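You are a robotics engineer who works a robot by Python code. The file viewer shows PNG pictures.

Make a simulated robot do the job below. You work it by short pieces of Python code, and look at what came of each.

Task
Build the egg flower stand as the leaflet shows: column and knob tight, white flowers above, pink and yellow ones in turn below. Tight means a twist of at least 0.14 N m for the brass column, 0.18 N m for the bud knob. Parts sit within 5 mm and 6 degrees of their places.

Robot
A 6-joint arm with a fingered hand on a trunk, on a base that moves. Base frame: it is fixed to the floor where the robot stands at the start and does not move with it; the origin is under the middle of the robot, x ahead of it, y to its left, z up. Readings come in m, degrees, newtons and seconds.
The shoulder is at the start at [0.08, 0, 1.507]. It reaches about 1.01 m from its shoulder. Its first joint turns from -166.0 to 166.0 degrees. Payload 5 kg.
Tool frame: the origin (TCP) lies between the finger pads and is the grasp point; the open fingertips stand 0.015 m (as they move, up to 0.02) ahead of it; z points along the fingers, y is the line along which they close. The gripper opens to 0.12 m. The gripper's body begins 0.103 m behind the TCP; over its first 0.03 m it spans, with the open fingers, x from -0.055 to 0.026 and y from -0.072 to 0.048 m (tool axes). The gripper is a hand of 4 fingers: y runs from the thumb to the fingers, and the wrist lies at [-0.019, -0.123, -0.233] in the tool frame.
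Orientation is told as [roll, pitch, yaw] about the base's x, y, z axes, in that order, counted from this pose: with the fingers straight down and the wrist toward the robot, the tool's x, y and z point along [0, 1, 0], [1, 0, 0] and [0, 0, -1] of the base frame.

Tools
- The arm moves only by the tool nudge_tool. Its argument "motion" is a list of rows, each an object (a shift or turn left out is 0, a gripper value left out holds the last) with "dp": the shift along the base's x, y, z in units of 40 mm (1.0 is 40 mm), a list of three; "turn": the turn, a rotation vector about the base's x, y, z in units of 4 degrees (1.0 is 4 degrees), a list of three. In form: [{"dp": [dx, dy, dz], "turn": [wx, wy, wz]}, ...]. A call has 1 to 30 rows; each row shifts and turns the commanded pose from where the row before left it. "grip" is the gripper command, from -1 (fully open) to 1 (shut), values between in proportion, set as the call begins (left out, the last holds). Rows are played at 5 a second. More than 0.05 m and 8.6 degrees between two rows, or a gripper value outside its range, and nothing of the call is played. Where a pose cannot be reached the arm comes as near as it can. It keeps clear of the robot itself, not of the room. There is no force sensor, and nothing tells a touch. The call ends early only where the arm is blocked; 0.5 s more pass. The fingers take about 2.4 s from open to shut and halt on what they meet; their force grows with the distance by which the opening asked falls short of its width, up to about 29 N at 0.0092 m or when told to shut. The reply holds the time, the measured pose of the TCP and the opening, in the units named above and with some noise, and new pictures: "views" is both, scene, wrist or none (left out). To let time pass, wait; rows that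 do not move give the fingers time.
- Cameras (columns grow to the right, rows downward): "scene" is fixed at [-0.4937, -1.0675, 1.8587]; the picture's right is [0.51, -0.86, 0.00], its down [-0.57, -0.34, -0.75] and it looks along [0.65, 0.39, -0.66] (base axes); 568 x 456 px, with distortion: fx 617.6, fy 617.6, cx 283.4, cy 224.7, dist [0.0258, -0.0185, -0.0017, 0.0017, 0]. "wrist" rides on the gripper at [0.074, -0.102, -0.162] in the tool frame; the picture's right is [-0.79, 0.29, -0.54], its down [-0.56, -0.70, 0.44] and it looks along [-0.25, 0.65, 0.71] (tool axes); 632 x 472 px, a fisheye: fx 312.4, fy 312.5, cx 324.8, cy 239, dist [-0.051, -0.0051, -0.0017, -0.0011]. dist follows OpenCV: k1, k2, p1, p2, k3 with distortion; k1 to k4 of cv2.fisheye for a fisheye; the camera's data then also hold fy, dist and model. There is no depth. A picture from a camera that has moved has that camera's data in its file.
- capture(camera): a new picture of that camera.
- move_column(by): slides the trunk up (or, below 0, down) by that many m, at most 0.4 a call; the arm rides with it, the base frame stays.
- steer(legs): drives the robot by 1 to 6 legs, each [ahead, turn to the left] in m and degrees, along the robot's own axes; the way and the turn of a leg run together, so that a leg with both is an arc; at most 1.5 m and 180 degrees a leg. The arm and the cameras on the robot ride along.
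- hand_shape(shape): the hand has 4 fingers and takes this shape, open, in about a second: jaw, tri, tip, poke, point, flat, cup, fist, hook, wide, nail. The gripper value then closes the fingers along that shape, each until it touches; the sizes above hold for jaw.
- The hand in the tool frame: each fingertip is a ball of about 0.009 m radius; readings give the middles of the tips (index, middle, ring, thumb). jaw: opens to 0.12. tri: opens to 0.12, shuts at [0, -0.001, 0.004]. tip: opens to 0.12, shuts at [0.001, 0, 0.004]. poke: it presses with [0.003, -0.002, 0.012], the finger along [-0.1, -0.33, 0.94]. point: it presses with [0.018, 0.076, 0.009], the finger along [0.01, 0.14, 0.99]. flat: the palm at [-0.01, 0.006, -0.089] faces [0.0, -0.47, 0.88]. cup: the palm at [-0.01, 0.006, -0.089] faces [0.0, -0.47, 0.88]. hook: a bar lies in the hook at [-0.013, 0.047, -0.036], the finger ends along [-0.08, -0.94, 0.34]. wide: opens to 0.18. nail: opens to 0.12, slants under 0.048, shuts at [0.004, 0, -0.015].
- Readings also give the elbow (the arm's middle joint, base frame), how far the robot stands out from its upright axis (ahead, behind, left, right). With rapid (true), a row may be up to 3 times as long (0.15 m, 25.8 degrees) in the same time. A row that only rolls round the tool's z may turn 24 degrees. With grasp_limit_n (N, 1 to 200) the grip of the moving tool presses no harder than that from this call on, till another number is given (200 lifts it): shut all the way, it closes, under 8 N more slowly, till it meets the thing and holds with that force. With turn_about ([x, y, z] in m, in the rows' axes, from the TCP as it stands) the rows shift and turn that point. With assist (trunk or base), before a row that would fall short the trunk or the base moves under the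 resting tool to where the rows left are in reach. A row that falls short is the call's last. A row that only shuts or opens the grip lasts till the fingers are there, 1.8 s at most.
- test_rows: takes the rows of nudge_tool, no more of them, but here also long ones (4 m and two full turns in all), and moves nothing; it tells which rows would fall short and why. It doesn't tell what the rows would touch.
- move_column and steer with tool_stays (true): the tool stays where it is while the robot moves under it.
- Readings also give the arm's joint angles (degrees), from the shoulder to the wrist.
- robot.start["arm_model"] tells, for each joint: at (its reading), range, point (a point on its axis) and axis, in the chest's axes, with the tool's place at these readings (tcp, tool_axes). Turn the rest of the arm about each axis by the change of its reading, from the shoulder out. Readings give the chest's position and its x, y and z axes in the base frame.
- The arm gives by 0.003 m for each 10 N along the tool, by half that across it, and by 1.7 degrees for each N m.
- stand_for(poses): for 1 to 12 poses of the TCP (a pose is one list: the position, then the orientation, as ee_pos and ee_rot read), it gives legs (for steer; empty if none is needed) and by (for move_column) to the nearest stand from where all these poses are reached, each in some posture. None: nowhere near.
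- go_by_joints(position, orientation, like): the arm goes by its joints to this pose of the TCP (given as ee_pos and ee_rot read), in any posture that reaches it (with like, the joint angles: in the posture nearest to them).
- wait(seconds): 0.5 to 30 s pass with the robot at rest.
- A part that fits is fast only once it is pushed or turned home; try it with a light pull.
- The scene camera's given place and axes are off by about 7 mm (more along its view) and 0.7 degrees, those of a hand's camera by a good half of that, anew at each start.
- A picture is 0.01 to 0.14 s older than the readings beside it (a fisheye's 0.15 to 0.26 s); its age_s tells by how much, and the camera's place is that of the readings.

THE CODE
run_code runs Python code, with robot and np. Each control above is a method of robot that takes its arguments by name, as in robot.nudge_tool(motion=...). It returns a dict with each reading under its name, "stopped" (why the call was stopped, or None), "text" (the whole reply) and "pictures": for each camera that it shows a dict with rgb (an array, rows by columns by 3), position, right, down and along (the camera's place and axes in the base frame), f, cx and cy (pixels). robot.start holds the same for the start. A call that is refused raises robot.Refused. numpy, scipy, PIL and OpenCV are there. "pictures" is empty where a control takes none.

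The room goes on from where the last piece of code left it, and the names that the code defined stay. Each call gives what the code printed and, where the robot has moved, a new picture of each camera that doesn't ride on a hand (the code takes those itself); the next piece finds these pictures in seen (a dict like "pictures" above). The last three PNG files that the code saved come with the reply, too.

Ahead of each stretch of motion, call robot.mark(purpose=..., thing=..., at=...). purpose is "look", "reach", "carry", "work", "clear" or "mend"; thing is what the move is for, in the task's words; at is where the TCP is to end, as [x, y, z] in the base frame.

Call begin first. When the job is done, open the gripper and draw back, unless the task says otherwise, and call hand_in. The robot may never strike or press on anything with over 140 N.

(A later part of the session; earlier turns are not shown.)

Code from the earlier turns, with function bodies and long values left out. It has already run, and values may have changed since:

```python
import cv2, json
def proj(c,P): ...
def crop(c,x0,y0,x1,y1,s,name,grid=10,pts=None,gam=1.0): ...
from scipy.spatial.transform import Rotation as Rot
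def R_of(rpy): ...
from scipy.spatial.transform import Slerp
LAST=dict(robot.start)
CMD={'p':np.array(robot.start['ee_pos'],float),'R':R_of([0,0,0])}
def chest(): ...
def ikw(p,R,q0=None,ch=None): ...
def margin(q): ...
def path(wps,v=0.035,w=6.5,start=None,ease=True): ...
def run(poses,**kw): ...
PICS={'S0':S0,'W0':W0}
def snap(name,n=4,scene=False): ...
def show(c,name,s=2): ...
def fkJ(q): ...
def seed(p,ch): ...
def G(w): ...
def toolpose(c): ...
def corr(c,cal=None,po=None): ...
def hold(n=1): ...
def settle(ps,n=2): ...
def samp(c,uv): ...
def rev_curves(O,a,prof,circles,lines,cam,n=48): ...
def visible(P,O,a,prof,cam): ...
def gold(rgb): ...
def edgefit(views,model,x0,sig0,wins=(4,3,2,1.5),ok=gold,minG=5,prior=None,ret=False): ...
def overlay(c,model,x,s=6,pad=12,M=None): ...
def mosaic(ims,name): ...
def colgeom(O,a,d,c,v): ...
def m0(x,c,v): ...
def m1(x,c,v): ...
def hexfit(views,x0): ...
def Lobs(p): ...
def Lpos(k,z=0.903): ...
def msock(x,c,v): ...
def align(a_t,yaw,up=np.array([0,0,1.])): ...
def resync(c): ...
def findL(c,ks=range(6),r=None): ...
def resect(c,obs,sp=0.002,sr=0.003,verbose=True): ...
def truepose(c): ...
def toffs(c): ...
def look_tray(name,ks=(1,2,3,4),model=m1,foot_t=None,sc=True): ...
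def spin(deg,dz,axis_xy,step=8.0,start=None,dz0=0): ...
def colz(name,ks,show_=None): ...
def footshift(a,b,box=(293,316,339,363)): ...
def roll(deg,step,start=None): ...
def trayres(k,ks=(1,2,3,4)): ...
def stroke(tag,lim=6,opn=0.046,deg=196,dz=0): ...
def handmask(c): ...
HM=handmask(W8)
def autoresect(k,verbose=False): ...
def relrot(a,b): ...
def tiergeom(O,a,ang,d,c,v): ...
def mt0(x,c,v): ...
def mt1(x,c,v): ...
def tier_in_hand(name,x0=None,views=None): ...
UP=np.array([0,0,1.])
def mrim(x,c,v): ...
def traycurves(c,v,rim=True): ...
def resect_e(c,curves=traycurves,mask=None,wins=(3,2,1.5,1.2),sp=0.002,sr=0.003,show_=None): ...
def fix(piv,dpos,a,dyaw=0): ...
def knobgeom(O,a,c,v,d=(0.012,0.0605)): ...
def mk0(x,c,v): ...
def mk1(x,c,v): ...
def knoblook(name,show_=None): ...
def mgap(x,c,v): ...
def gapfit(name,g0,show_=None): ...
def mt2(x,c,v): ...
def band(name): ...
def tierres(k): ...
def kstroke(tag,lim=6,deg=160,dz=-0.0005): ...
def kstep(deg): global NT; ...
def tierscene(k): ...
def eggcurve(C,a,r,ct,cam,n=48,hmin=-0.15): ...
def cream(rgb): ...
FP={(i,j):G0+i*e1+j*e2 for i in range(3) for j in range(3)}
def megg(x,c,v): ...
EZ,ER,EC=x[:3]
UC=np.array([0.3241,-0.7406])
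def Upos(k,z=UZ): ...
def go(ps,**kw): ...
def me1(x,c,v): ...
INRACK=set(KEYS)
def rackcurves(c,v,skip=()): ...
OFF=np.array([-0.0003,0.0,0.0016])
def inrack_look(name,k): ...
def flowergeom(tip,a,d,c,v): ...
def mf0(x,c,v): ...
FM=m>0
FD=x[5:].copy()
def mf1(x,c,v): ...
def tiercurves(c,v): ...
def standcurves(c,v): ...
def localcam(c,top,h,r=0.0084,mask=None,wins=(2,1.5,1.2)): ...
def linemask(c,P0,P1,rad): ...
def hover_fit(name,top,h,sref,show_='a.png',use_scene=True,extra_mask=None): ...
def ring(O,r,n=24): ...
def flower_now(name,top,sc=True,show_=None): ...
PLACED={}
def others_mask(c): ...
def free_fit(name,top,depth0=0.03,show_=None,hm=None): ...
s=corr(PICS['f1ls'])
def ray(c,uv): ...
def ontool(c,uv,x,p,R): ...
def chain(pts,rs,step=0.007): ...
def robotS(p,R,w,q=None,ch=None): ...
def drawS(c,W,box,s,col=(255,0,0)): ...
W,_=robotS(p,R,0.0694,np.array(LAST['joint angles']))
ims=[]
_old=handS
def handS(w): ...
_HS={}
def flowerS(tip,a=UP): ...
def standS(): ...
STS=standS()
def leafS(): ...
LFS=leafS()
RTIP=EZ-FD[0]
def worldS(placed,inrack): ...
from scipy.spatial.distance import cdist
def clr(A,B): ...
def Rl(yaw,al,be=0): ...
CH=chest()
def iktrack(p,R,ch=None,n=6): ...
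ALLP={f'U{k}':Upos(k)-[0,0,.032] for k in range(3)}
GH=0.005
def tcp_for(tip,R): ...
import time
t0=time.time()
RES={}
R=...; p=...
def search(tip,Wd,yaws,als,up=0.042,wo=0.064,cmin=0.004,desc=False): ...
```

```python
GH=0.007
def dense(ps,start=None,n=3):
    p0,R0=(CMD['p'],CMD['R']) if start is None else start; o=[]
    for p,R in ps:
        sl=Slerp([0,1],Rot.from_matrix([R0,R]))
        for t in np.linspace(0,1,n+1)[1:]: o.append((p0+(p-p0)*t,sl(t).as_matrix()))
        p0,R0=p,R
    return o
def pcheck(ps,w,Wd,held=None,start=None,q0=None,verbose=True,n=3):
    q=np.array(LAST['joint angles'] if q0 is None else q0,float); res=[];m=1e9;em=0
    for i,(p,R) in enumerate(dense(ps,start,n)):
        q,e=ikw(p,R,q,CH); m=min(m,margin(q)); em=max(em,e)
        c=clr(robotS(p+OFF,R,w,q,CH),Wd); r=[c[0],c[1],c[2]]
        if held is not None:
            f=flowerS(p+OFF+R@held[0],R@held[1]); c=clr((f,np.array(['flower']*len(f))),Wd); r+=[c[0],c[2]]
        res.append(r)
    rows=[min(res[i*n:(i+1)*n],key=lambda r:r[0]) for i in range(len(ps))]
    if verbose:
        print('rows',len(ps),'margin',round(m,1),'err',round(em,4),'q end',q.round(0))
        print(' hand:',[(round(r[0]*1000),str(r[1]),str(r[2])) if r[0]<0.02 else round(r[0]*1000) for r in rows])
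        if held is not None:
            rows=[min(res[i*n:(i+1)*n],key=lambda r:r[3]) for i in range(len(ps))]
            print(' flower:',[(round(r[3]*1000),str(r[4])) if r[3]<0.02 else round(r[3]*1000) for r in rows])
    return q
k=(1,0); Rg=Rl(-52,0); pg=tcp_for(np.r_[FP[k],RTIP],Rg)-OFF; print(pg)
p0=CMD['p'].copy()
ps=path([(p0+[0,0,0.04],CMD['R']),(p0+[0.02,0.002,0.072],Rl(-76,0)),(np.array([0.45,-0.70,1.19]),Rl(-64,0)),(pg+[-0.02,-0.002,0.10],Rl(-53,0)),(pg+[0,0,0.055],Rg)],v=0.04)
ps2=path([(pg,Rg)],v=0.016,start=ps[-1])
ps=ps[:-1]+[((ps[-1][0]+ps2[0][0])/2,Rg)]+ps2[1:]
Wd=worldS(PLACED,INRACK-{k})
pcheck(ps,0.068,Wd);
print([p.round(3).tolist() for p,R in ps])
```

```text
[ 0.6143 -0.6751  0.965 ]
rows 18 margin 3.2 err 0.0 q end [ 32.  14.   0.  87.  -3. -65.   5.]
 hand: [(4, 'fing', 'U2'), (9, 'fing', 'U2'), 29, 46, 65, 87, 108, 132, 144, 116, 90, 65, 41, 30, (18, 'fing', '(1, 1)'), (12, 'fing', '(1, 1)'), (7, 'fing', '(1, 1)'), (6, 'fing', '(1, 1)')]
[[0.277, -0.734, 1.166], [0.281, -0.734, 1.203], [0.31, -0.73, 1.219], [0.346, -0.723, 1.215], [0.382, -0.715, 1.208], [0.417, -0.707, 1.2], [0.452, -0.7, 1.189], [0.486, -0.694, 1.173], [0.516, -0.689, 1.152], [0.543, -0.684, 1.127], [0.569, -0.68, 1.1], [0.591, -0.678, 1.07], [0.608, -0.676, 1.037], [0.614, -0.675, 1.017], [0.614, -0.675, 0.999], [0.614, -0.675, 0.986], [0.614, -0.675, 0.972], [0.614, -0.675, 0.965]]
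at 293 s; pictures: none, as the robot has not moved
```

```python
def join(a,b):
    return a[:-1]+[((a[-1][0]+b[0][0])/2,b[0][1])]+b[1:]
ps=path([(p0+[0,0,0.04],CMD['R']),(p0+[0.02,0.002,0.066],Rl(-76,0)),(np.array([0.45,-0.70,1.185]),Rl(-64,0)),(pg+[-0.02,-0.002,0.10],Rl(-53,0)),(pg+[0,0,0.055],Rg)],v=0.04)
ps=join(ps,path([(pg,Rg)],v=0.016,start=ps[-1]))
pcheck(ps,0.068,Wd)
robot.mark(purpose='clear',thing='first white flower',at=[float(x) for x in ps[1][0]])
robot.mark(purpose='reach',thing='second white flower',at=[float(x) for x in pg])
go(settle(ps,2))
inrack_look('F2a',k)
cw=corr(PICS['F2a']); cs=corr(PICS['F2as']); us=proj(cs,np.r_[FP[k],EZ]).astype(int)
mosaic([crop(cw,130,130,480,440,3,None,grid=20),crop(cs,us[0]-50,us[1]-60,us[0]+50,us[1]+60,7,None)],'a.png')
```

```text
rows 17 margin 4.4 err 0.0 q end [ 32.  14.   0.  87.  -3. -65.   5.]
 hand: [(4, 'fing', 'U2'), (10, 'fing', 'U2'), 29, 48, 70, 93, 118, 145, 121, 93, 67, 42, 30, (18, 'fing', '(1, 1)'), (12, 'fing', '(1, 1)'), (7, 'fing', '(1, 1)'), (6, 'fing', '(1, 1)')]
t 296.9 pos [0.6145, -0.6761, 0.9687] rot [0.2, 0.0, -52.1] w 0.0698 err mm [ 0.2 -1.   3.7] deg [ 0.12 -0.16 -0.1 ] q [32.1, 14.3, 0.0, 87.8, -3.0, -65.0, 5.1] stopped None
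po [-0.3  1.1  1.2 -0.   0.1 -0.7] ([41], 0.15)
[ 0.6145 -0.6765  0.9675] (array([ 0.0002, -0.0014,  0.0025]), array([-0.0363, -0.2287,  0.0372]))
  egg [ 0.6138 -0.675   0.9696] [ 0.0004 -0.0016 -0.0021]
  tips radial [0.0469 0.0465 0.0441] above equator [-0.0066 -0.006  -0.0058]
at 297 s; pictures: scene, a.png
```

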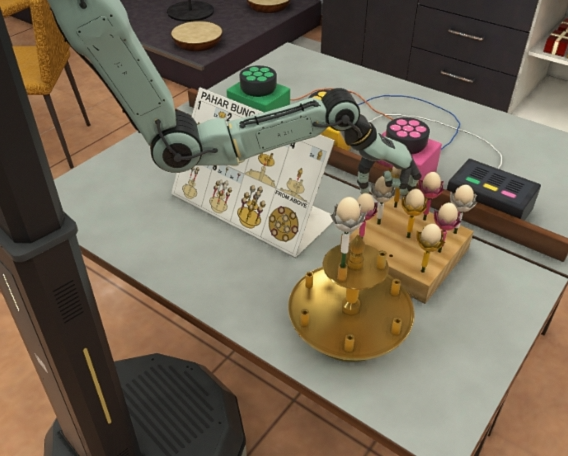

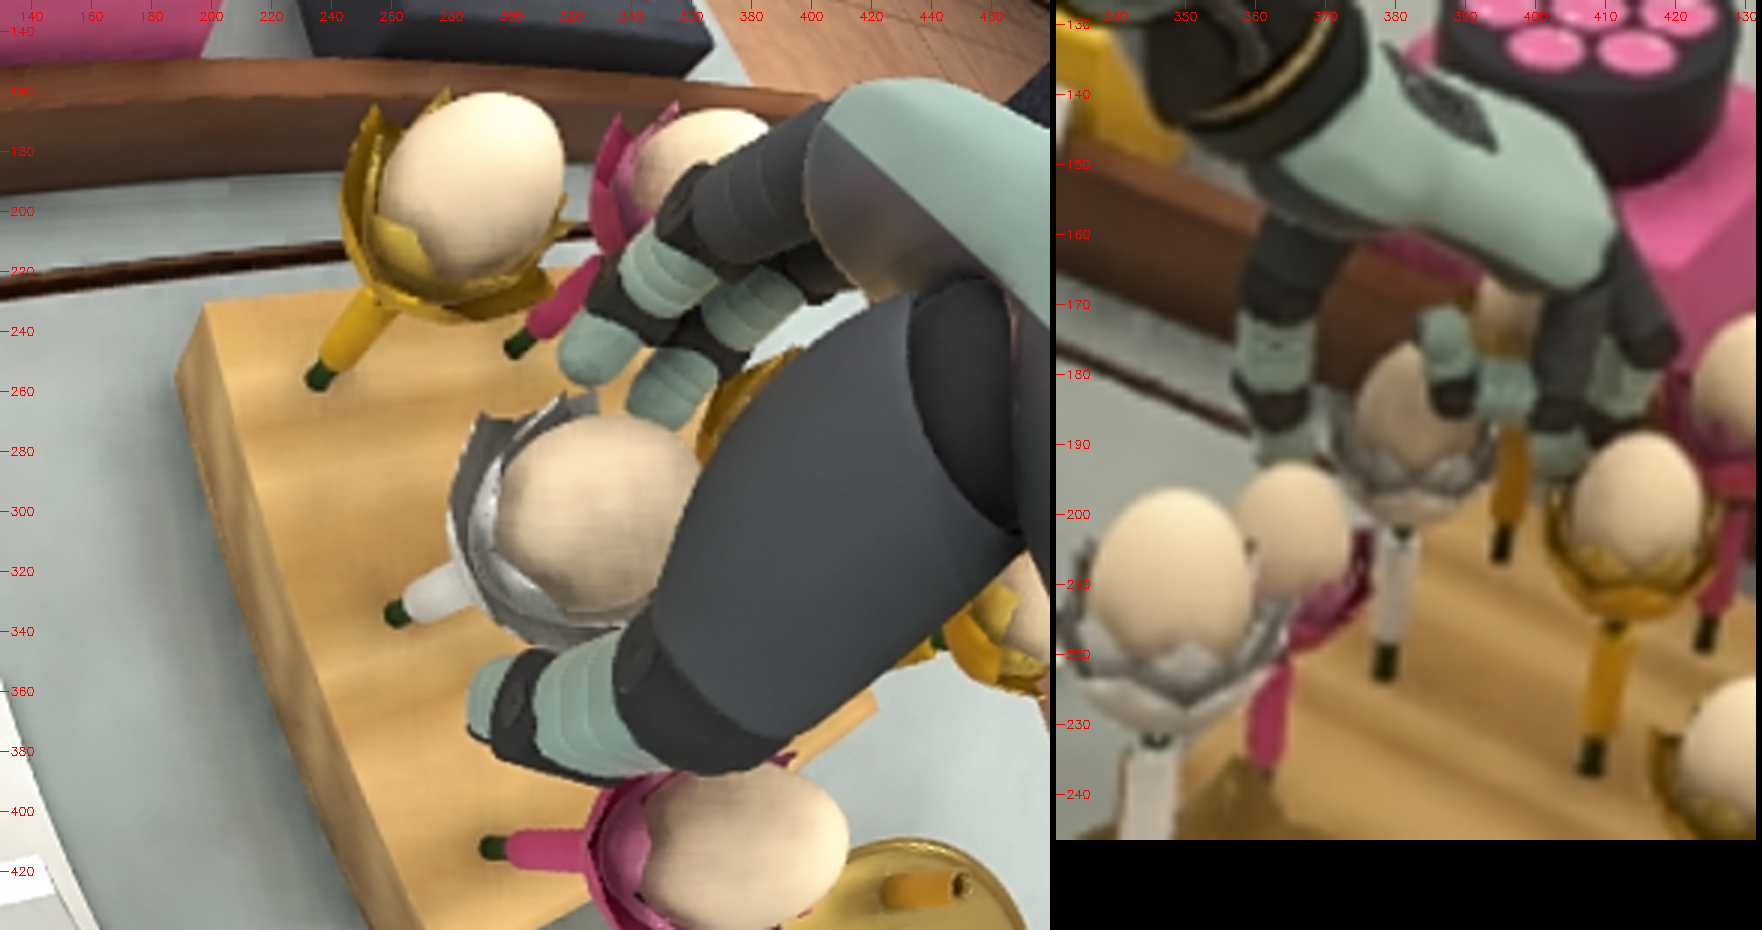

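```python
pg2=pg+[-0.0005,0.001,-0.0015]
robot.mark(purpose='reach',thing='second white flower',at=[float(x) for x in pg2])
run([(pg2,Rg)]*8,grip=1.0,grasp_limit_n=12)
print(LAST['fingertips'])
assert 0.043<LAST['gripper_width']<0.052
pl=pg2+[0,0,0.195]
ps=path([(pg2+[0,0,0.05],Rg)],v=0.014)
ps=ps[:-1]; ps=ps+path([(pl,Rg)],v=0.035,start=ps[-1])
print([round(p[2],3) for p,R in ps])
robot.mark(purpose='carry',thing='second white flower',at=[float(x) for x in pl])
go(settle(ps,2))
c=snap('F2b',4,scene=True); show(c,'a.png',2)
```

```text
t 299.0 pos [0.612, -0.6742, 0.9659] rot [0.2, 0.0, -52.1] w 0.0494 err mm [-1.8 -0.1  2.4] deg [ 0.12 -0.16 -0.1 ] q [32.1, 14.0, 0.0, 87.8, -3.0, -64.7, 5.2] stopped None
[[0.011, 0.0331, 0.004], [-0.011, 0.0331, 0.004], [-0.0333, -0.0073, -0.0744], [-0.0002, -0.0362, 0.002]]
[np.float64(0.97), np.float64(0.982), np.float64(0.995), np.float64(1.007), np.float64(1.022), np.float64(1.053), np.float64(1.083), np.float64(1.113), np.float64(1.143), np.float64(1.158)]
t 301.5 pos [0.6129, -0.6757, 1.1606] rot [0.2, -0.1, -52.1] w 0.0494 err mm [-0.9 -1.6  2.1] deg [ 0.04 -0.22 -0.1 ] q [32.3, 23.5, 0.0, 108.4, -2.6, -94.7, 3.5] stopped None
at 302 s; pictures: scene, a.png
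```

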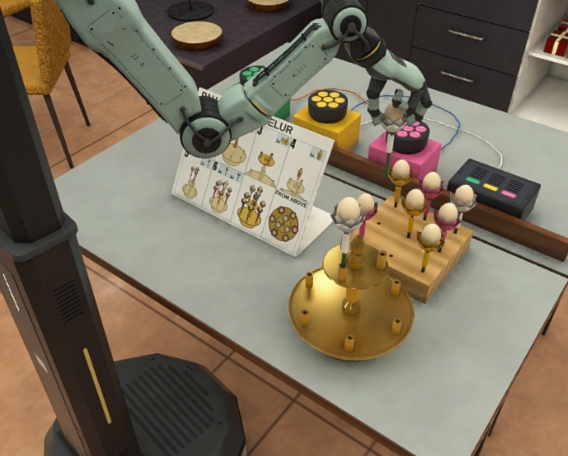

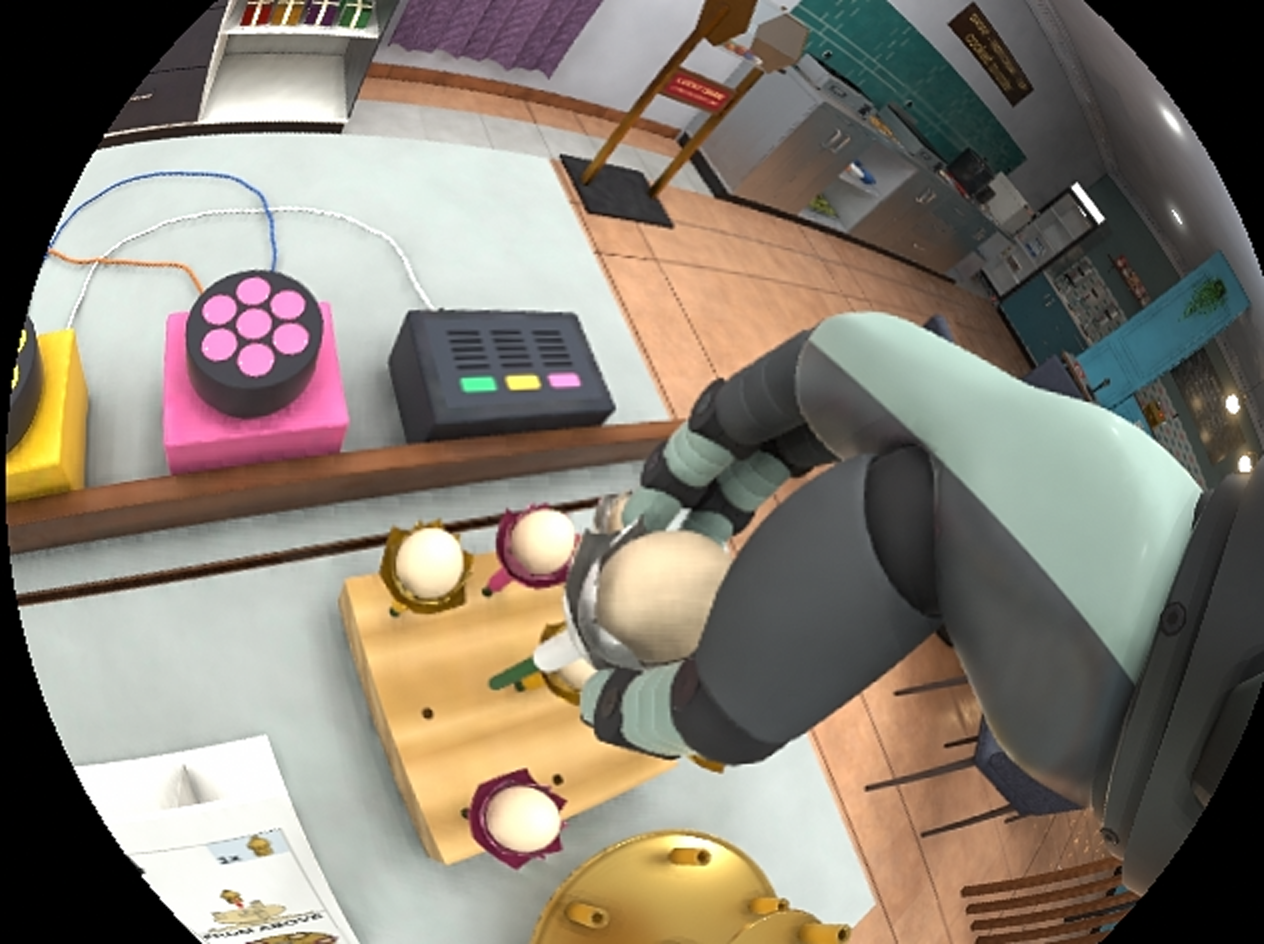

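```python
def inhand(name,e0=None,a0=None,show_=None,use_scene=True,extra=None,wmask=None):
    """flower pose in the tool frame: x = egg centre (3), axis tilt (2, world), scene-only offset (3)"""
    c=PICS[name]; c['po']=np.zeros(6); p,R=toolpose(c); cw=corr(c); cw['mask']=FM if wmask is None else wmask; cs=corr(PICS[name+'s'])
    e0=np.array([0,-0.001,-0.003]) if e0 is None else e0; a0=UP if a0 is None else R@a0
    off0=(c['cmd_p']+OFF)-p
    Wr=robotS(c['cmd_p']+OFF,c['cmd_R'],0.049)[0]; m=np.zeros(cs['rgb'].shape[:2],np.uint8)
    for w_ in Wr:
        uv=proj(cs,w_[:3]); r=w_[3]*cs['f']/((w_[:3]-cs['position'])@cs['along']); cv2.circle(m,(int(round(uv[0])),int(round(uv[1]))),int(r+1),1,-1)
    cs['mask']=m>0
    def mod(x,cc,v):
        a=np.array([x[3],x[4],1.]); a/=np.linalg.norm(a); t=x[:3]-a*FD[0]
        if cc['model']!='fisheye': t=t+x[5:8]
        P,T,vis=flowergeom(t,a,FD,cc,v)
        if v and extra is not None: vis&=extra(P,cc,t)
        return P,T,vis
    x0=np.r_[p+R@e0,a0[:2]/a0[2],off0]; sg=np.array([.003,.003,.004,.04,.04,.002,.002,.002])
    x=edgefit([cw],mod,x0,sg,wins=(6,4,2),ok=None); x1=x.copy()
    if use_scene: x=edgefit([cw,cs],mod,x,sg,wins=(2.5,2,1.5),ok=None,prior=x0)
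    o=[]
    for y in (x1,x):
        a=np.array([y[3],y[4],1.]); a/=np.linalg.norm(a); t=y[:3]-a*FD[0]; o=(R.T@(t-p),R.T@a)
        print('tip_t',(o[0]*1000).round(1),'egg_t',(R.T@(y[:3]-p)*1000).round(1),'world tilt',np.degrees(y[3:5]).round(2),'scene off',((y[5:]-off0)*1000).round(1))
    print(edgefit.info,edgefit.sd.round(4))
    if show_:
        P,T,v=mod(x,cw,True); P3,T3,v3=mod(x,cs,True); us=proj(cs,t+x[5:]).astype(int)
        mosaic([crop(cw,215,240,385,385,6,None,pts=proj(cw,P[v])),crop(cs,max(us[0]-25,0),max(us[1]-90,0),us[0]+30,us[1]+15,8,None,pts=proj(cs,P3[v3]))],show_)
    return o
fl_t,fl_a=inhand('F2b',show_='a.png')
```

```text
tip_t [ -1.9   1.  155.5] egg_t [-0.4  1.  -3.2] world tilt [0.09 0.33] scene off [0. 0. 0.]
tip_t [ -1.8   0.9 154.5] egg_t [ 0.2  0.1 -4.2] world tilt [0.06 0.67] scene off [ 0.1 -1.6 -0.1]
([83, 97], 0.14) [0.0001 0.0004 0.0005 0.0012 0.0021 0.0006 0.0005 0.0005]
at 302 s; pictures: a.png
```

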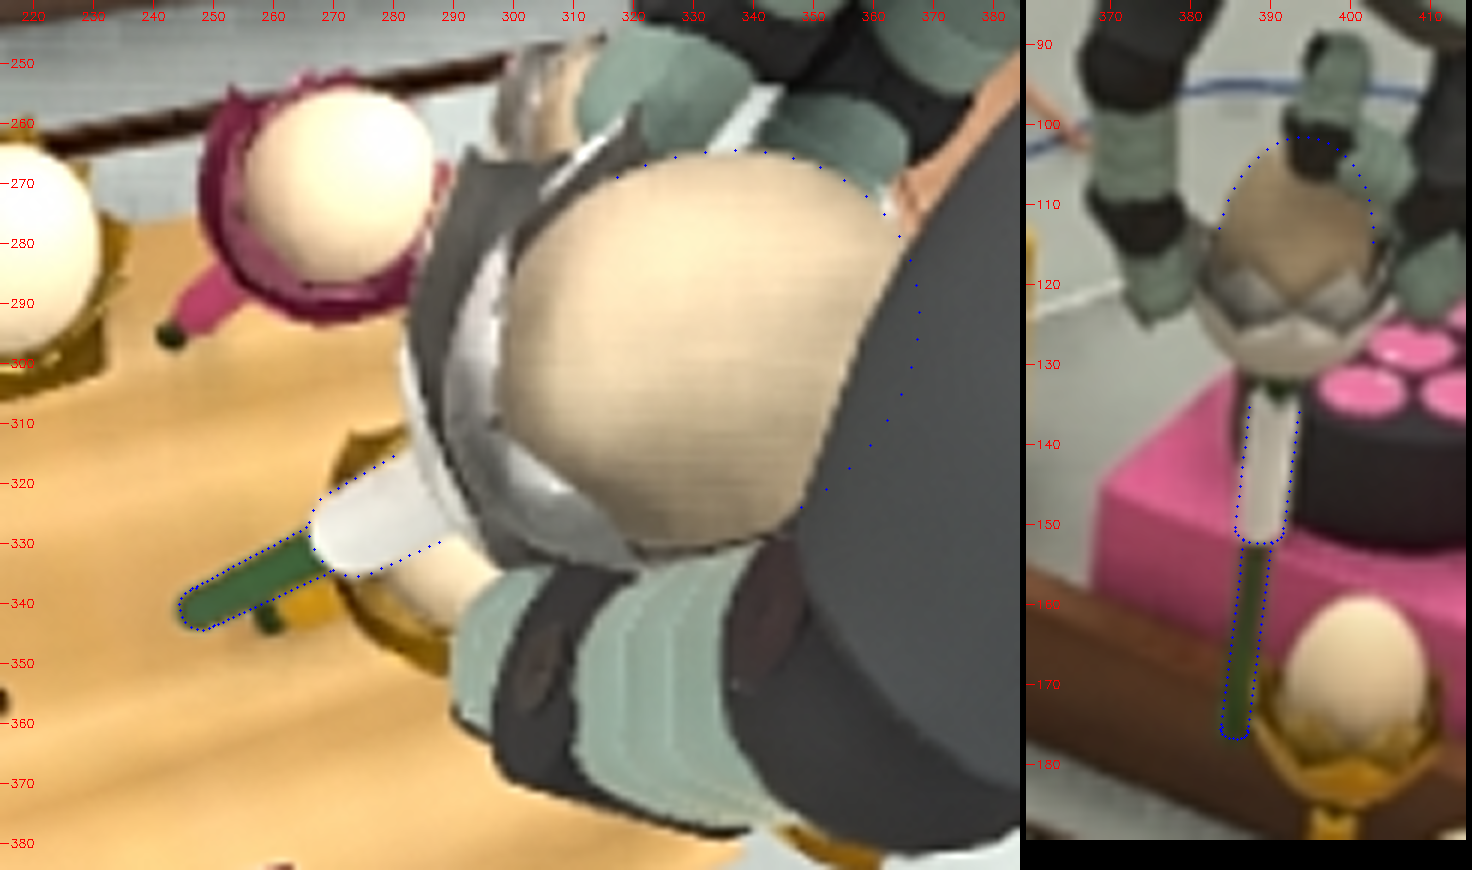

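```python
INRACK.discard((1,0))
def Rfor(a_t,yaw,al):
    R=Rl(yaw,al); a=R@(a_t/np.linalg.norm(a_t)); ax=np.cross(a,UP); s=np.linalg.norm(ax)
    return Rot.from_rotvec(ax/max(s,1e-12)*np.arctan2(s,a@UP)).as_matrix()@R
top=Upos(0); Rh=Rfor(fl_a,-86,0); ph=top+[0,0,0.007]-Rh@fl_t-OFF; print(ph)
ps=path([(CMD['p']+[-0.03,-0.015,0.03],Rl(-57,0)),(ph+[0.04,-0.003,0.01],Rfor(fl_a,-83,0)),(ph,Rh)],v=0.03)
Wd=worldS(PLACED,INRACK)
pcheck(ps,0.049,Wd,held=(fl_t,fl_a))
robot.mark(purpose='carry',thing='second white flower',at=[float(x) for x in ph])
go(settle(ps,3))
snap('F2c',4,scene=True)
tip,a,p,R=flower_now('F2c',top,show_='a.png')
```

```text
[ 0.3438 -0.7849  1.1924]
rows 12 margin 11.3 err 0.0 q end [  60.   23.    0.  117.   -6. -103.    8.]
 hand: [120, 134, 155, 173, 181, 161, 141, 123, 100, 76, 50, 37]
 flower: [57, 57, 54, 55, 64, 80, 84, 74, 60, 37, (13, 'stand'), (4, 'stand')]
t 304.6 pos [0.343, -0.7859, 1.1943] rot [0.8, 0.3, -86.0] w 0.0491 err mm [-0.8 -1.   1.9] deg [ 0.04 -0.07 -0.  ] q [60.0, 22.8, 0.0, 117.2, -5.9, -103.5, 7.7] stopped None
po [-0.1  1.6  1.9 -2.3 -0.3  2.2] ([448], 0.24)
offs mm [-0.7 -1.8 -0.3] [-0.08 -0.17 -0.07] tip-socket mm [ 0.1 -2.   5.1] tilt [-0.2  0.1]
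at 305 s; pictures: scene, a.png
```

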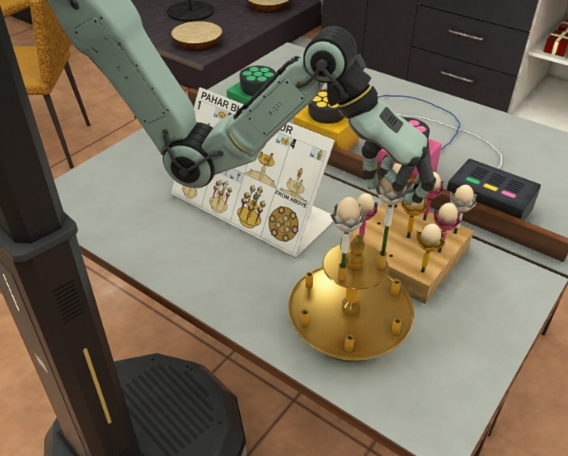

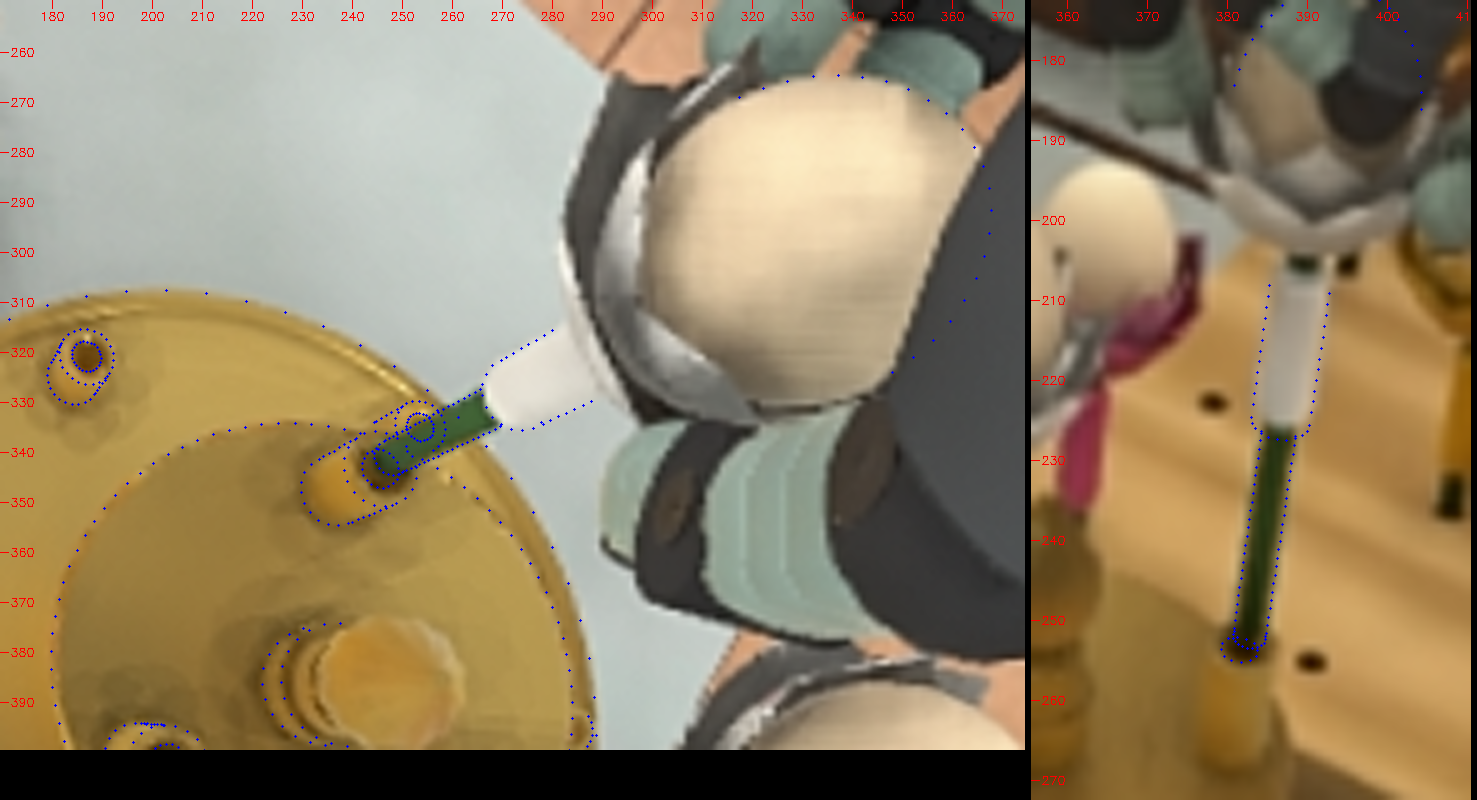

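```python
cw=corr(PICS['F2c']); cs=corr(PICS['F2cs']); uv=proj(cw,top).astype(int); us=proj(cs,top).astype(int)
mosaic([crop(cw,uv[0]-20,uv[1]-20,uv[0]+25,uv[1]+18,18,None,grid=5,gam=0.6),crop(cs,us[0]-12,us[1]-25,us[0]+14,us[1]+18,18,None,grid=5,gam=0.6)],'a.png')
print(proj(cw,[top,tip]),proj(cs,[top,tip]))
```

```text
[[245.6159 343.3334]
 [247.8176 341.0942]] [[381.5547 253.7327]
 [382.802  252.1674]]
at 305 s; pictures: a.png
```

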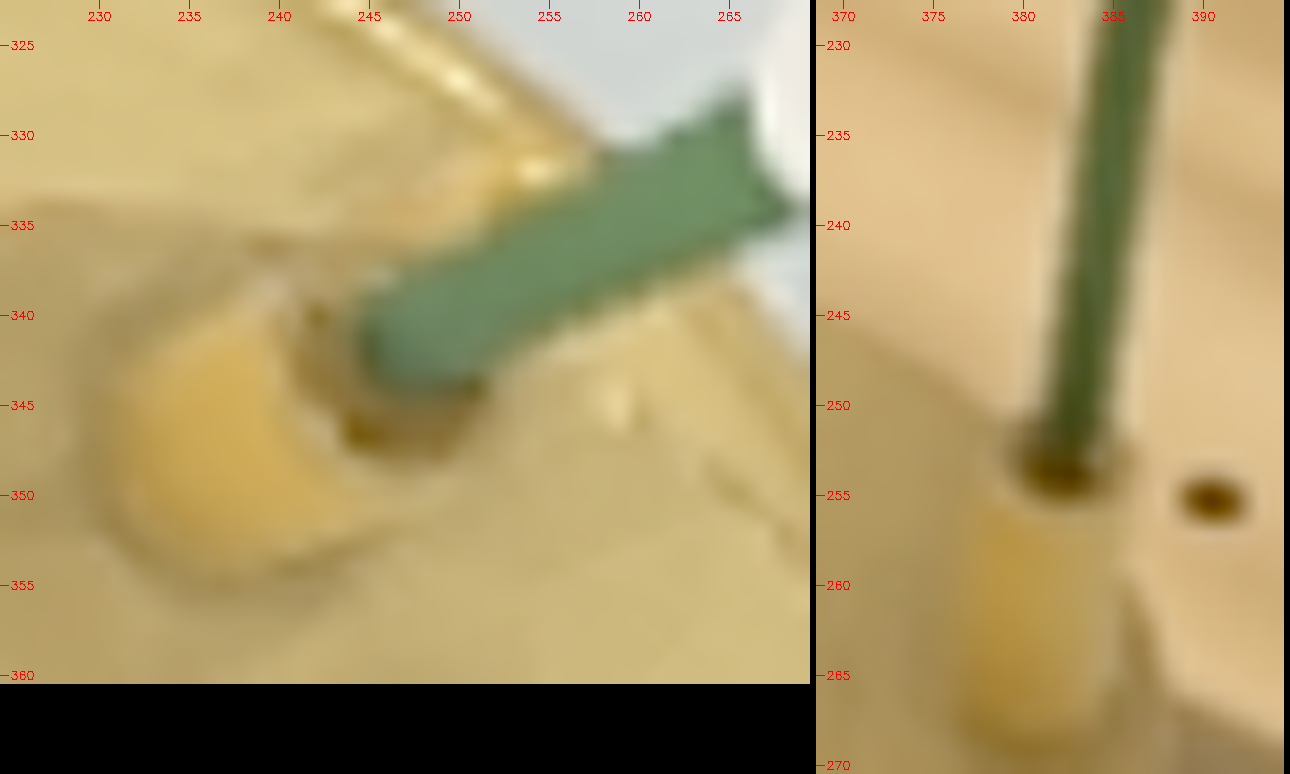

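```python
p1=CMD['p']+[-0.0002,0.0013,-0.002]; p2=p1+[0,0,-0.013]
ps=[(p1,CMD['R'])]+path([(p2,CMD['R'])],v=0.005,start=(p1,CMD['R']),ease=False)
robot.mark(purpose='carry',thing='second white flower',at=[float(x) for x in p2-[0,0,0.021]])
go(settle(ps,2))
snap('F2d',4,scene=True)
tip,a,p,R=flower_now('F2d',top,show_='a.png')
```

```text
t 306.1 pos [0.3408, -0.7837, 1.1791] rot [0.8, 0.2, -86.0] w 0.0491 err mm [-2.8 -0.1  1.7] deg [-0.06 -0.08 -0.  ] q [60.0, 20.9, 0.0, 116.9, -5.9, -101.2, 7.9] stopped None
po [-0.3  2.   1.2 -0.9 -1.4 -0.5] ([424], 0.25)
offs mm [-1.1 -0.1 -0.5] [-0.15 -0.12  0.12] tip-socket mm [ -0.7   0.8 -10.1] tilt [-0.1  0.2]
at 306 s; pictures: scene, a.png
```

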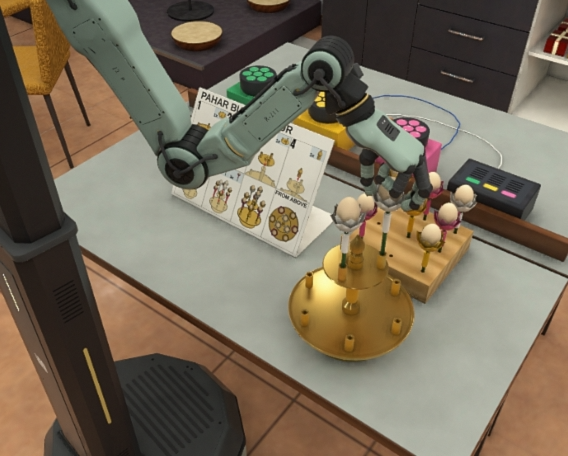

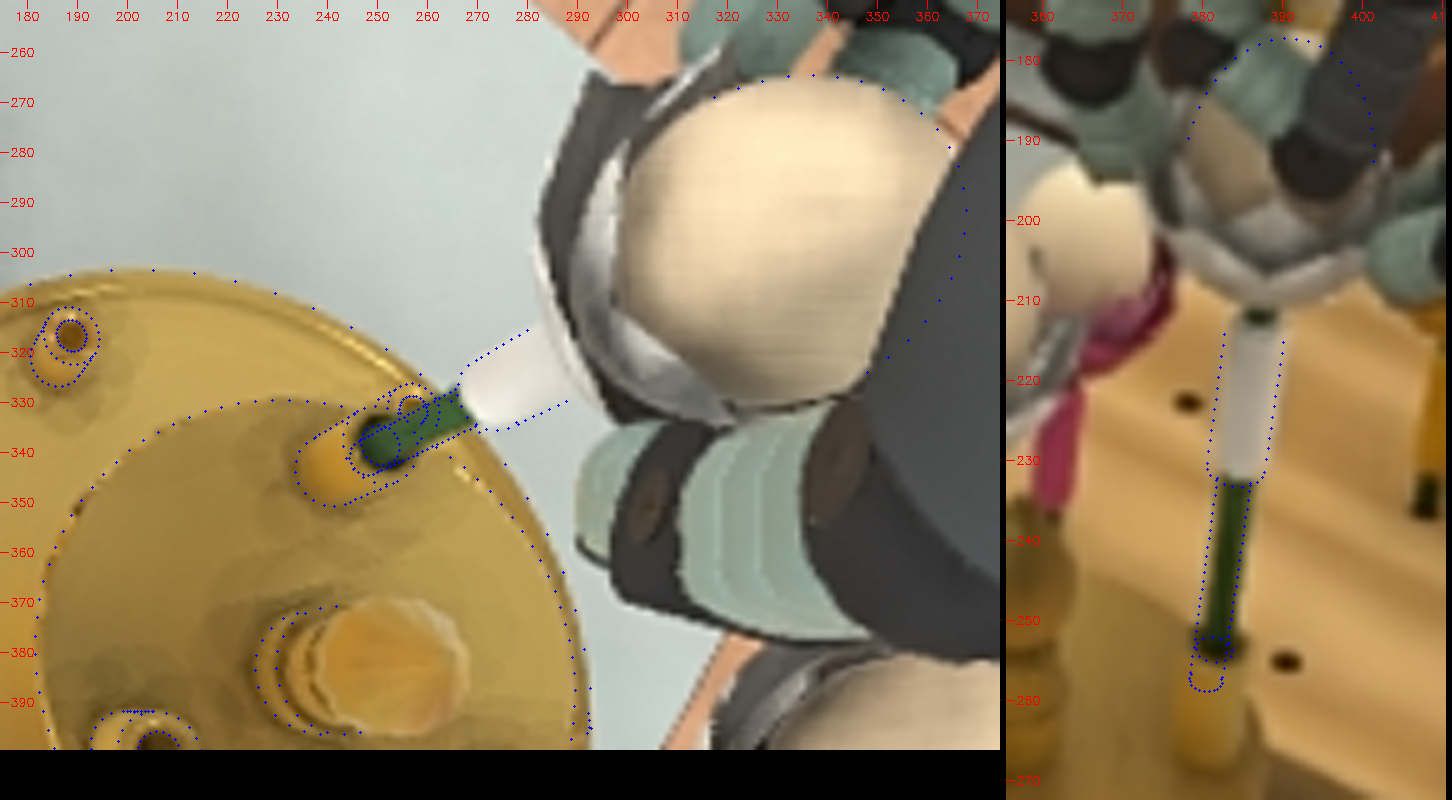

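```python
p2=CMD['p']+[0.0006,-0.0006,-0.0228]
robot.mark(purpose='carry',thing='second white flower',at=[float(x) for x in p2])
go(settle(path([(p2,CMD['R'])],v=0.007),1))
snap('F2e',4,scene=True)
robot.mark(purpose='clear',thing='second white flower',at=[float(x) for x in p2])
run(hold(3),grip=G(0.067))
snap('F2f',4,scene=True)
free_fit('F2e',top,0.032,None,hm=FM|HM)
free_fit('F2f',top,0.032,'a.png')
```

```text
t 307.4 pos [0.3425, -0.7844, 1.1551] rot [0.8, 0.3, -86.0] w 0.0488 err mm [-1.7 -0.2  0.5] deg [ 0.04 -0.07 -0.  ] q [60.0, 19.1, 0.0, 115.0, -5.8, -97.7, 8.2] stopped None
t 309.2 pos [0.3419, -0.7845, 1.1578] rot [0.8, 0.3, -86.0] w 0.0677 err mm [-2.3 -0.3  3.2] deg [ 0.04 -0.07 -0.  ] q [60.0, 19.1, 0.0, 115.0, -5.8, -97.7, 8.2] stopped None
po [ 1.2 -0.7 -1.1 -1.3  1.1 -0. ] ([426], 0.29)
depth mm 28.8 tilt [-0.4 -0.2] sd [0.0013 0.0056 0.009 ] ([35], 0.16)
po [-0.1  0.1  0.8 -2.2  1.9  1. ] ([427], 0.23)
depth mm 32.7 tilt [-0.8  0.4] sd [0.0013 0.0065 0.01  ] ([29], 0.2)
at 309 s; pictures: scene, a.png
```

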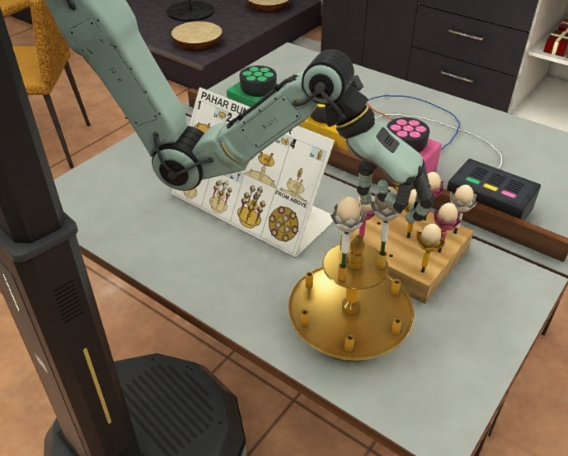

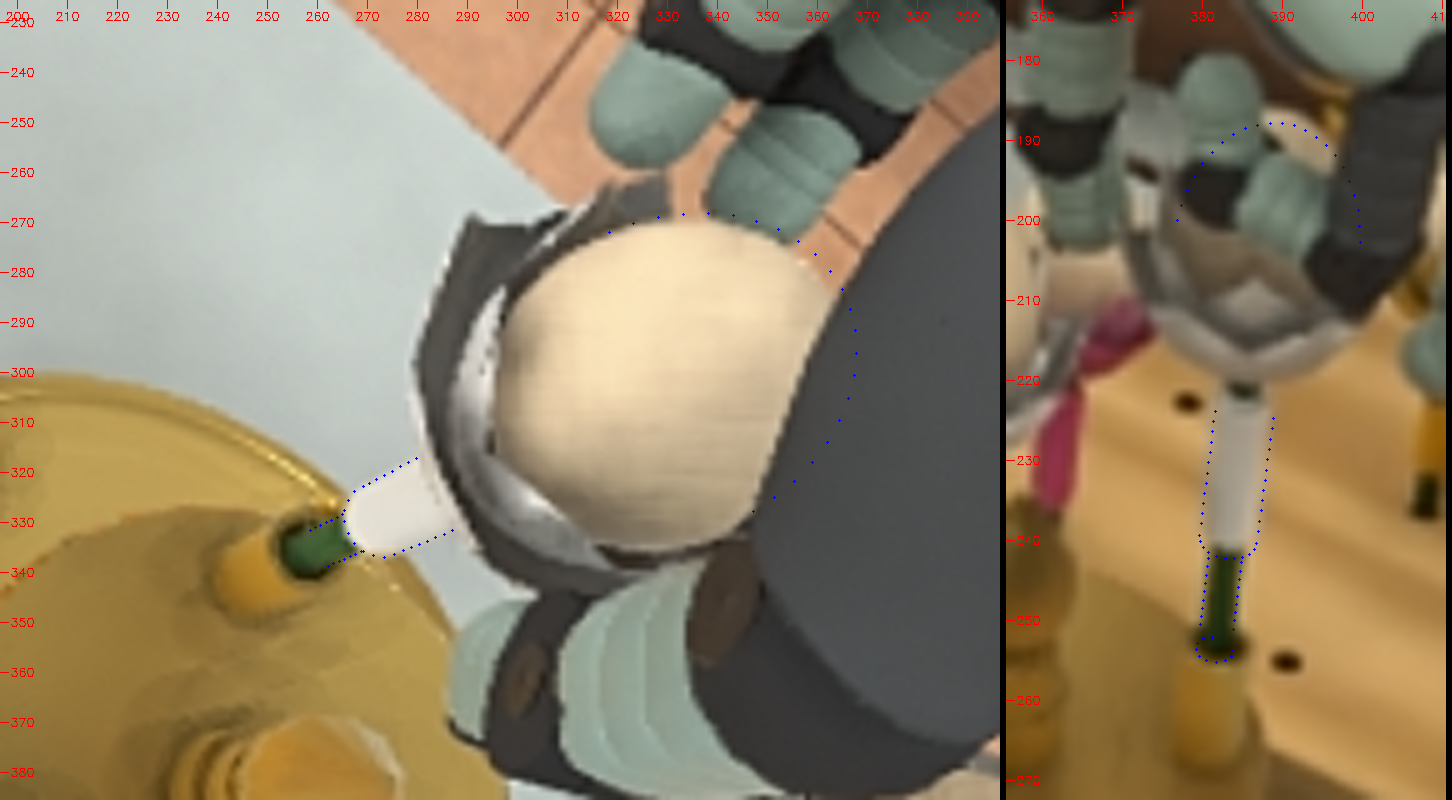

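```python
PLACED['U0']=Upos(0)-[0,0,0.032]
k=(2,2); AL=-15; Rg=Rl(-49,AL); pg=tcp_for(np.r_[FP[k],RTIP],Rg)-OFF+[0,0.0008,-0.0005]; print(pg)
p0=CMD['p'].copy(); zt=Rg[:,2]
ps=path([(p0+[0,0,0.04],CMD['R']),(p0+[0.025,0.0,0.064],Rl(-83,-2)),(np.array([0.52,-0.81,1.18]),Rl(-65,-9)),(pg+[-0.01,0.004,0.10],Rl(-51,AL)),(pg+[0,0,0.055],Rg)],v=0.04)
ps=join(ps,path([(pg,Rg)],v=0.016,start=ps[-1]))
Wd=worldS(PLACED,INRACK-{k})
pcheck(ps,0.068,Wd);
f=flowerS(np.r_[FP[k],RTIP]); print([round(clr(robotS(p+OFF,R,0.068),(f,np.array(['f']*len(f))))[0]*1000) for p,R in ps[-6:]])
# the placing afterwards
Rp=Rl(-37,AL); pp=tcp_for(ALLP['U1'],Rp); q,e=iktrack(pp+[0,0,0.04],Rp); print(q.round(0),e,clr(robotS(pp,Rp,0.067,q,CH),Wd))
q,e=iktrack(pp+[0,0,0.06],Rp); print(q.round(0),e)
```

```text
[ 0.6778 -0.8456  0.9643]
rows 17 margin 9.0 err 0.0 q end [ 33.  48.   0.  30. -19. -41.   6.]
 hand: [(4, 'fing', 'U0'), (13, 'fing', 'U0'), 34, 48, 65, 89, 117, 139, 124, 101, 76, 51, 37, 27, 21, (17, 'thumb', '(2, 1)'), (15, 'thumb', '(2, 1)')]
[38, 25, 13, 7, 4, 4]
[  62.   15.    0.  131.   14. -107.  -36.] 1.0221293464115867e-06 (np.float64(0.02067693612235414), np.str_('fing'), np.str_('U0'))
[  62.   17.    0.  132.   14. -111.  -35.] 9.706995314427782e-07
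at 309 s; pictures: none, as the robot has not moved
```

```python
robot.mark(purpose='reach',thing='third white flower',at=[float(x) for x in pg])
go(settle(ps,2))
def look_rack(name,k,show_='a.png'):
    c=snap(name,4,scene=True); resect_e(c,lambda cc,v:rackcurves(cc,v,[k]),mask=HM,wins=(5,3,2,1.5)); p,R=truepose(c); print(p,toffs(c))
    cw=corr(c); cw['mask']=HM
    x=edgefit([cw],me1,np.r_[FP[k],EZ],[.004,.004,.002],wins=(5,3,2,1.5),ok=cream); print('  egg',x,'in tool mm',(R.T@(x-p)*1000).round(1),edgefit.info)
    tp=p+np.array(c['tips'])[[0,1,3]]@R.T; print('  tips radial',np.linalg.norm(tp[:,:2]-x[:2],axis=1),'above equator',tp[:,2]-x[2])
    cs=corr(PICS[name+'s']); us=proj(cs,np.r_[FP[k],EZ]).astype(int); P,T,v=me1(x,cw,True)
    mosaic([crop(cw,180,180,430,420,4,None,grid=20,pts=proj(cw,P[v])),crop(cs,us[0]-50,us[1]-60,us[0]+50,us[1]+60,7,None)],show_)
    return x,p,R
x,p,R=look_rack('F3a',k)
```

```text
t 313.1 pos [0.6773, -0.8442, 0.9675] rot [-15.0, -0.1, -49.0] w 0.0677 err mm [-0.5  1.4  3.2] deg [-0.08 -0.07  0.  ] q [33.4, 46.8, 0.0, 31.6, -18.4, -41.9, 5.1] stopped None
po [-1.3  1.8  1.   3.2  3.5 -3.4] ([63], 0.18)
[ 0.6775 -0.8456  0.9654] (array([-0.0004, -0.    ,  0.001 ]), array([-0.3042, -0.1002,  0.2614]))
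  egg [ 0.6768 -0.8471  0.9696] in tool mm [-2.5  0.6 -3.7] ([0], 0.0)
  tips radial [0.0446 0.0441 0.0444] above equator [-0.0121 -0.0058 -0.009 ]
at 313 s; pictures: scene, a.png
```

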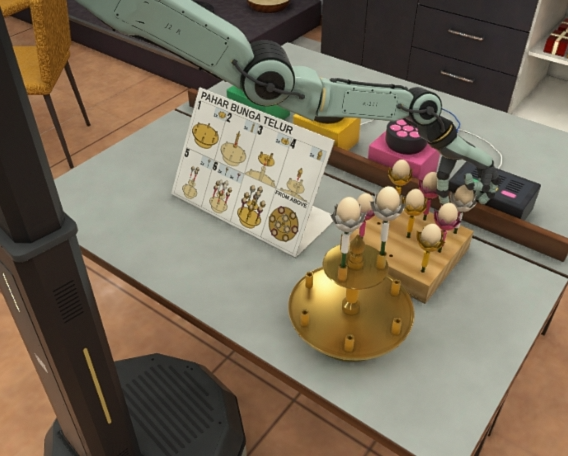

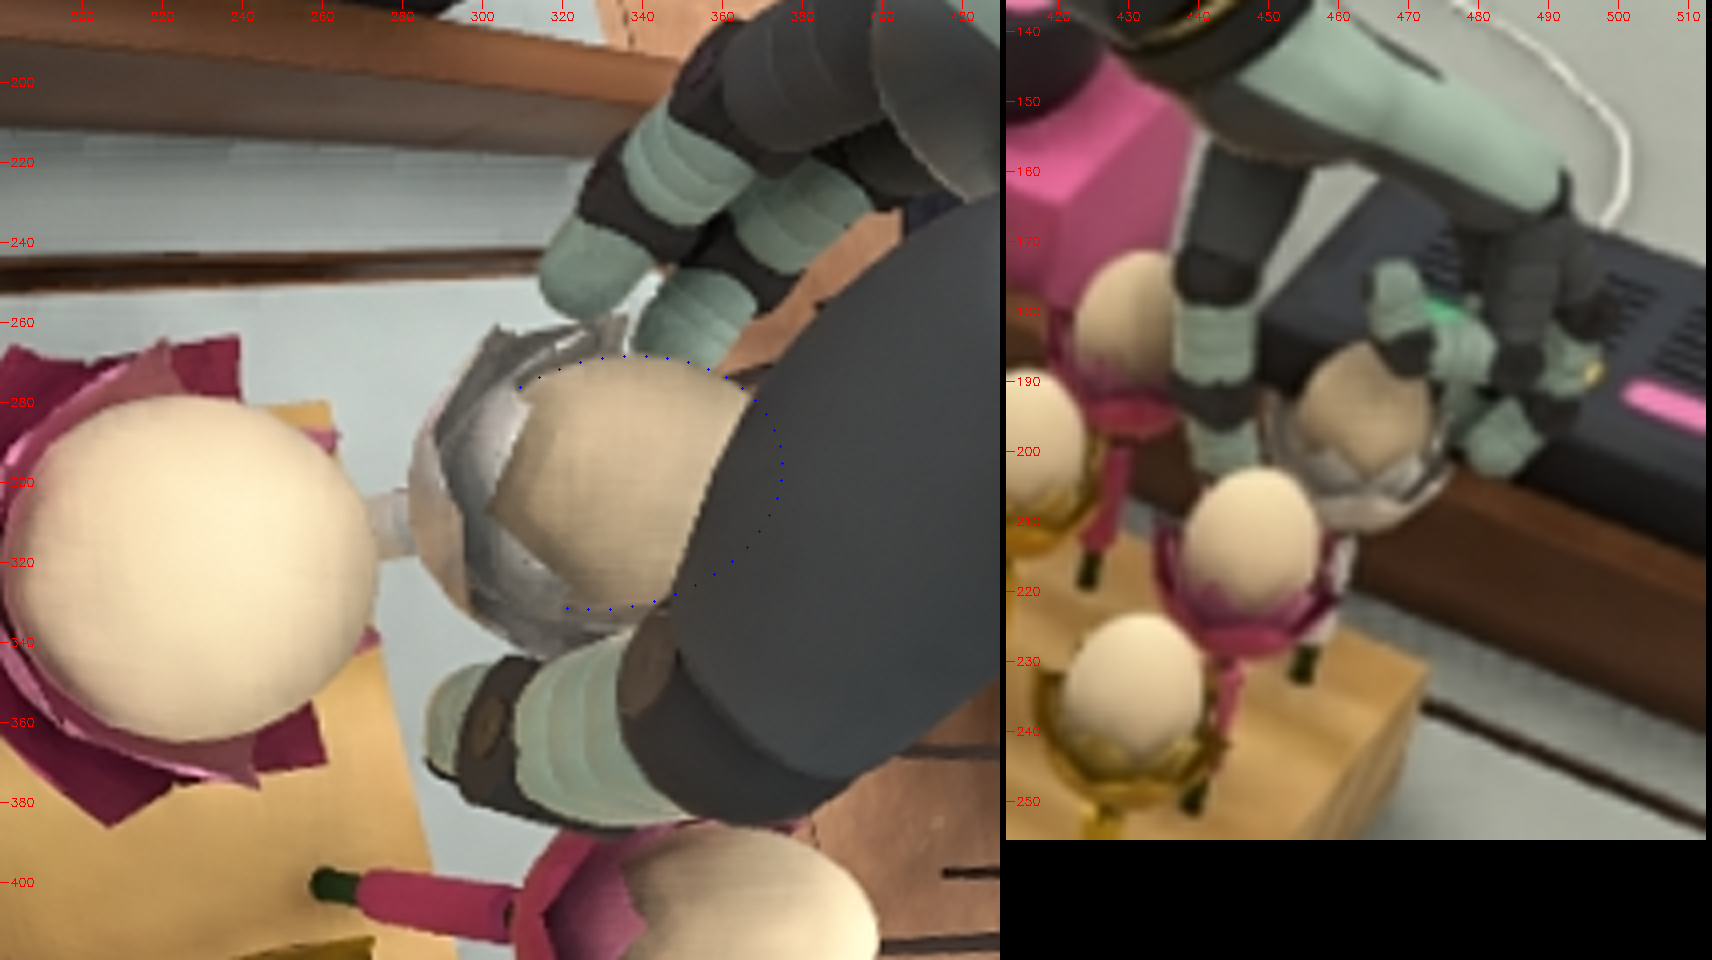

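```python
def grab_lift(pg2,Rg,thing,up,name,side=np.zeros(3),Rend=None,nclose=7):
    robot.mark(purpose='reach',thing=thing,at=[float(x) for x in pg2])
    run([(pg2,Rg)]*nclose,grip=1.0,grasp_limit_n=12)
    print(LAST['fingertips'])
    assert 0.043<LAST['gripper_width']<0.053
    pl=pg2+[0,0,up]+side
    ps=path([(pg2+[0,0,0.05],Rg)],v=0.014)[:-1]
    ps=ps+path([(pl,Rg if Rend is None else Rend)],v=0.035,start=ps[-1])
    robot.mark(purpose='carry',thing=thing,at=[float(x) for x in pl])
    go(settle(ps,2))
    return snap(name,4,scene=True)
pg2=pg+[-0.0003,-0.0008,0.0012]
c=grab_lift(pg2,Rg,'third white flower',0.20,'F3b')
INRACK.discard(k)
fl_t,fl_a=inhand('F3b',show_='a.png')
```

```text
t 315.0 pos [0.6765, -0.8467, 0.9672] rot [-14.9, -0.1, -49.0] w 0.049 err mm [-1.  -0.3  1.7] deg [-0.01 -0.14  0.  ] q [33.5, 46.8, 0.0, 31.7, -18.2, -42.0, 4.8] stopped None
[[0.0105, 0.0329, 0.0047], [-0.0105, 0.0335, 0.0048], [-0.0333, -0.0065, -0.0739], [-0.0002, -0.0368, 0.0045]]
t 317.5 pos [0.6733, -0.8436, 1.1676] rot [-14.9, -0.1, -49.0] w 0.0483 err mm [-4.2  2.8  2.1] deg [-0.01 -0.14  0.  ] q [33.5, 45.8, 0.0, 68.0, -12.4, -76.0, -5.9] stopped None
tip_t [ 37.    0.8 152.1] egg_t [-0.4  1.  -2.1] world tilt [0.88 0.85] scene off [0. 0. 0.]
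tip_t [ 36.7   1.  151.7] egg_t [ 0.5  0.  -2.8] world tilt [0.93 1.47] scene off [-0.3  2.8 -0.1]
([86, 89], 0.2) [0.0002 0.0005 0.0005 0.0015 0.0026 0.0007 0.0005 0.0005]
at 318 s; pictures: scene, a.png
```

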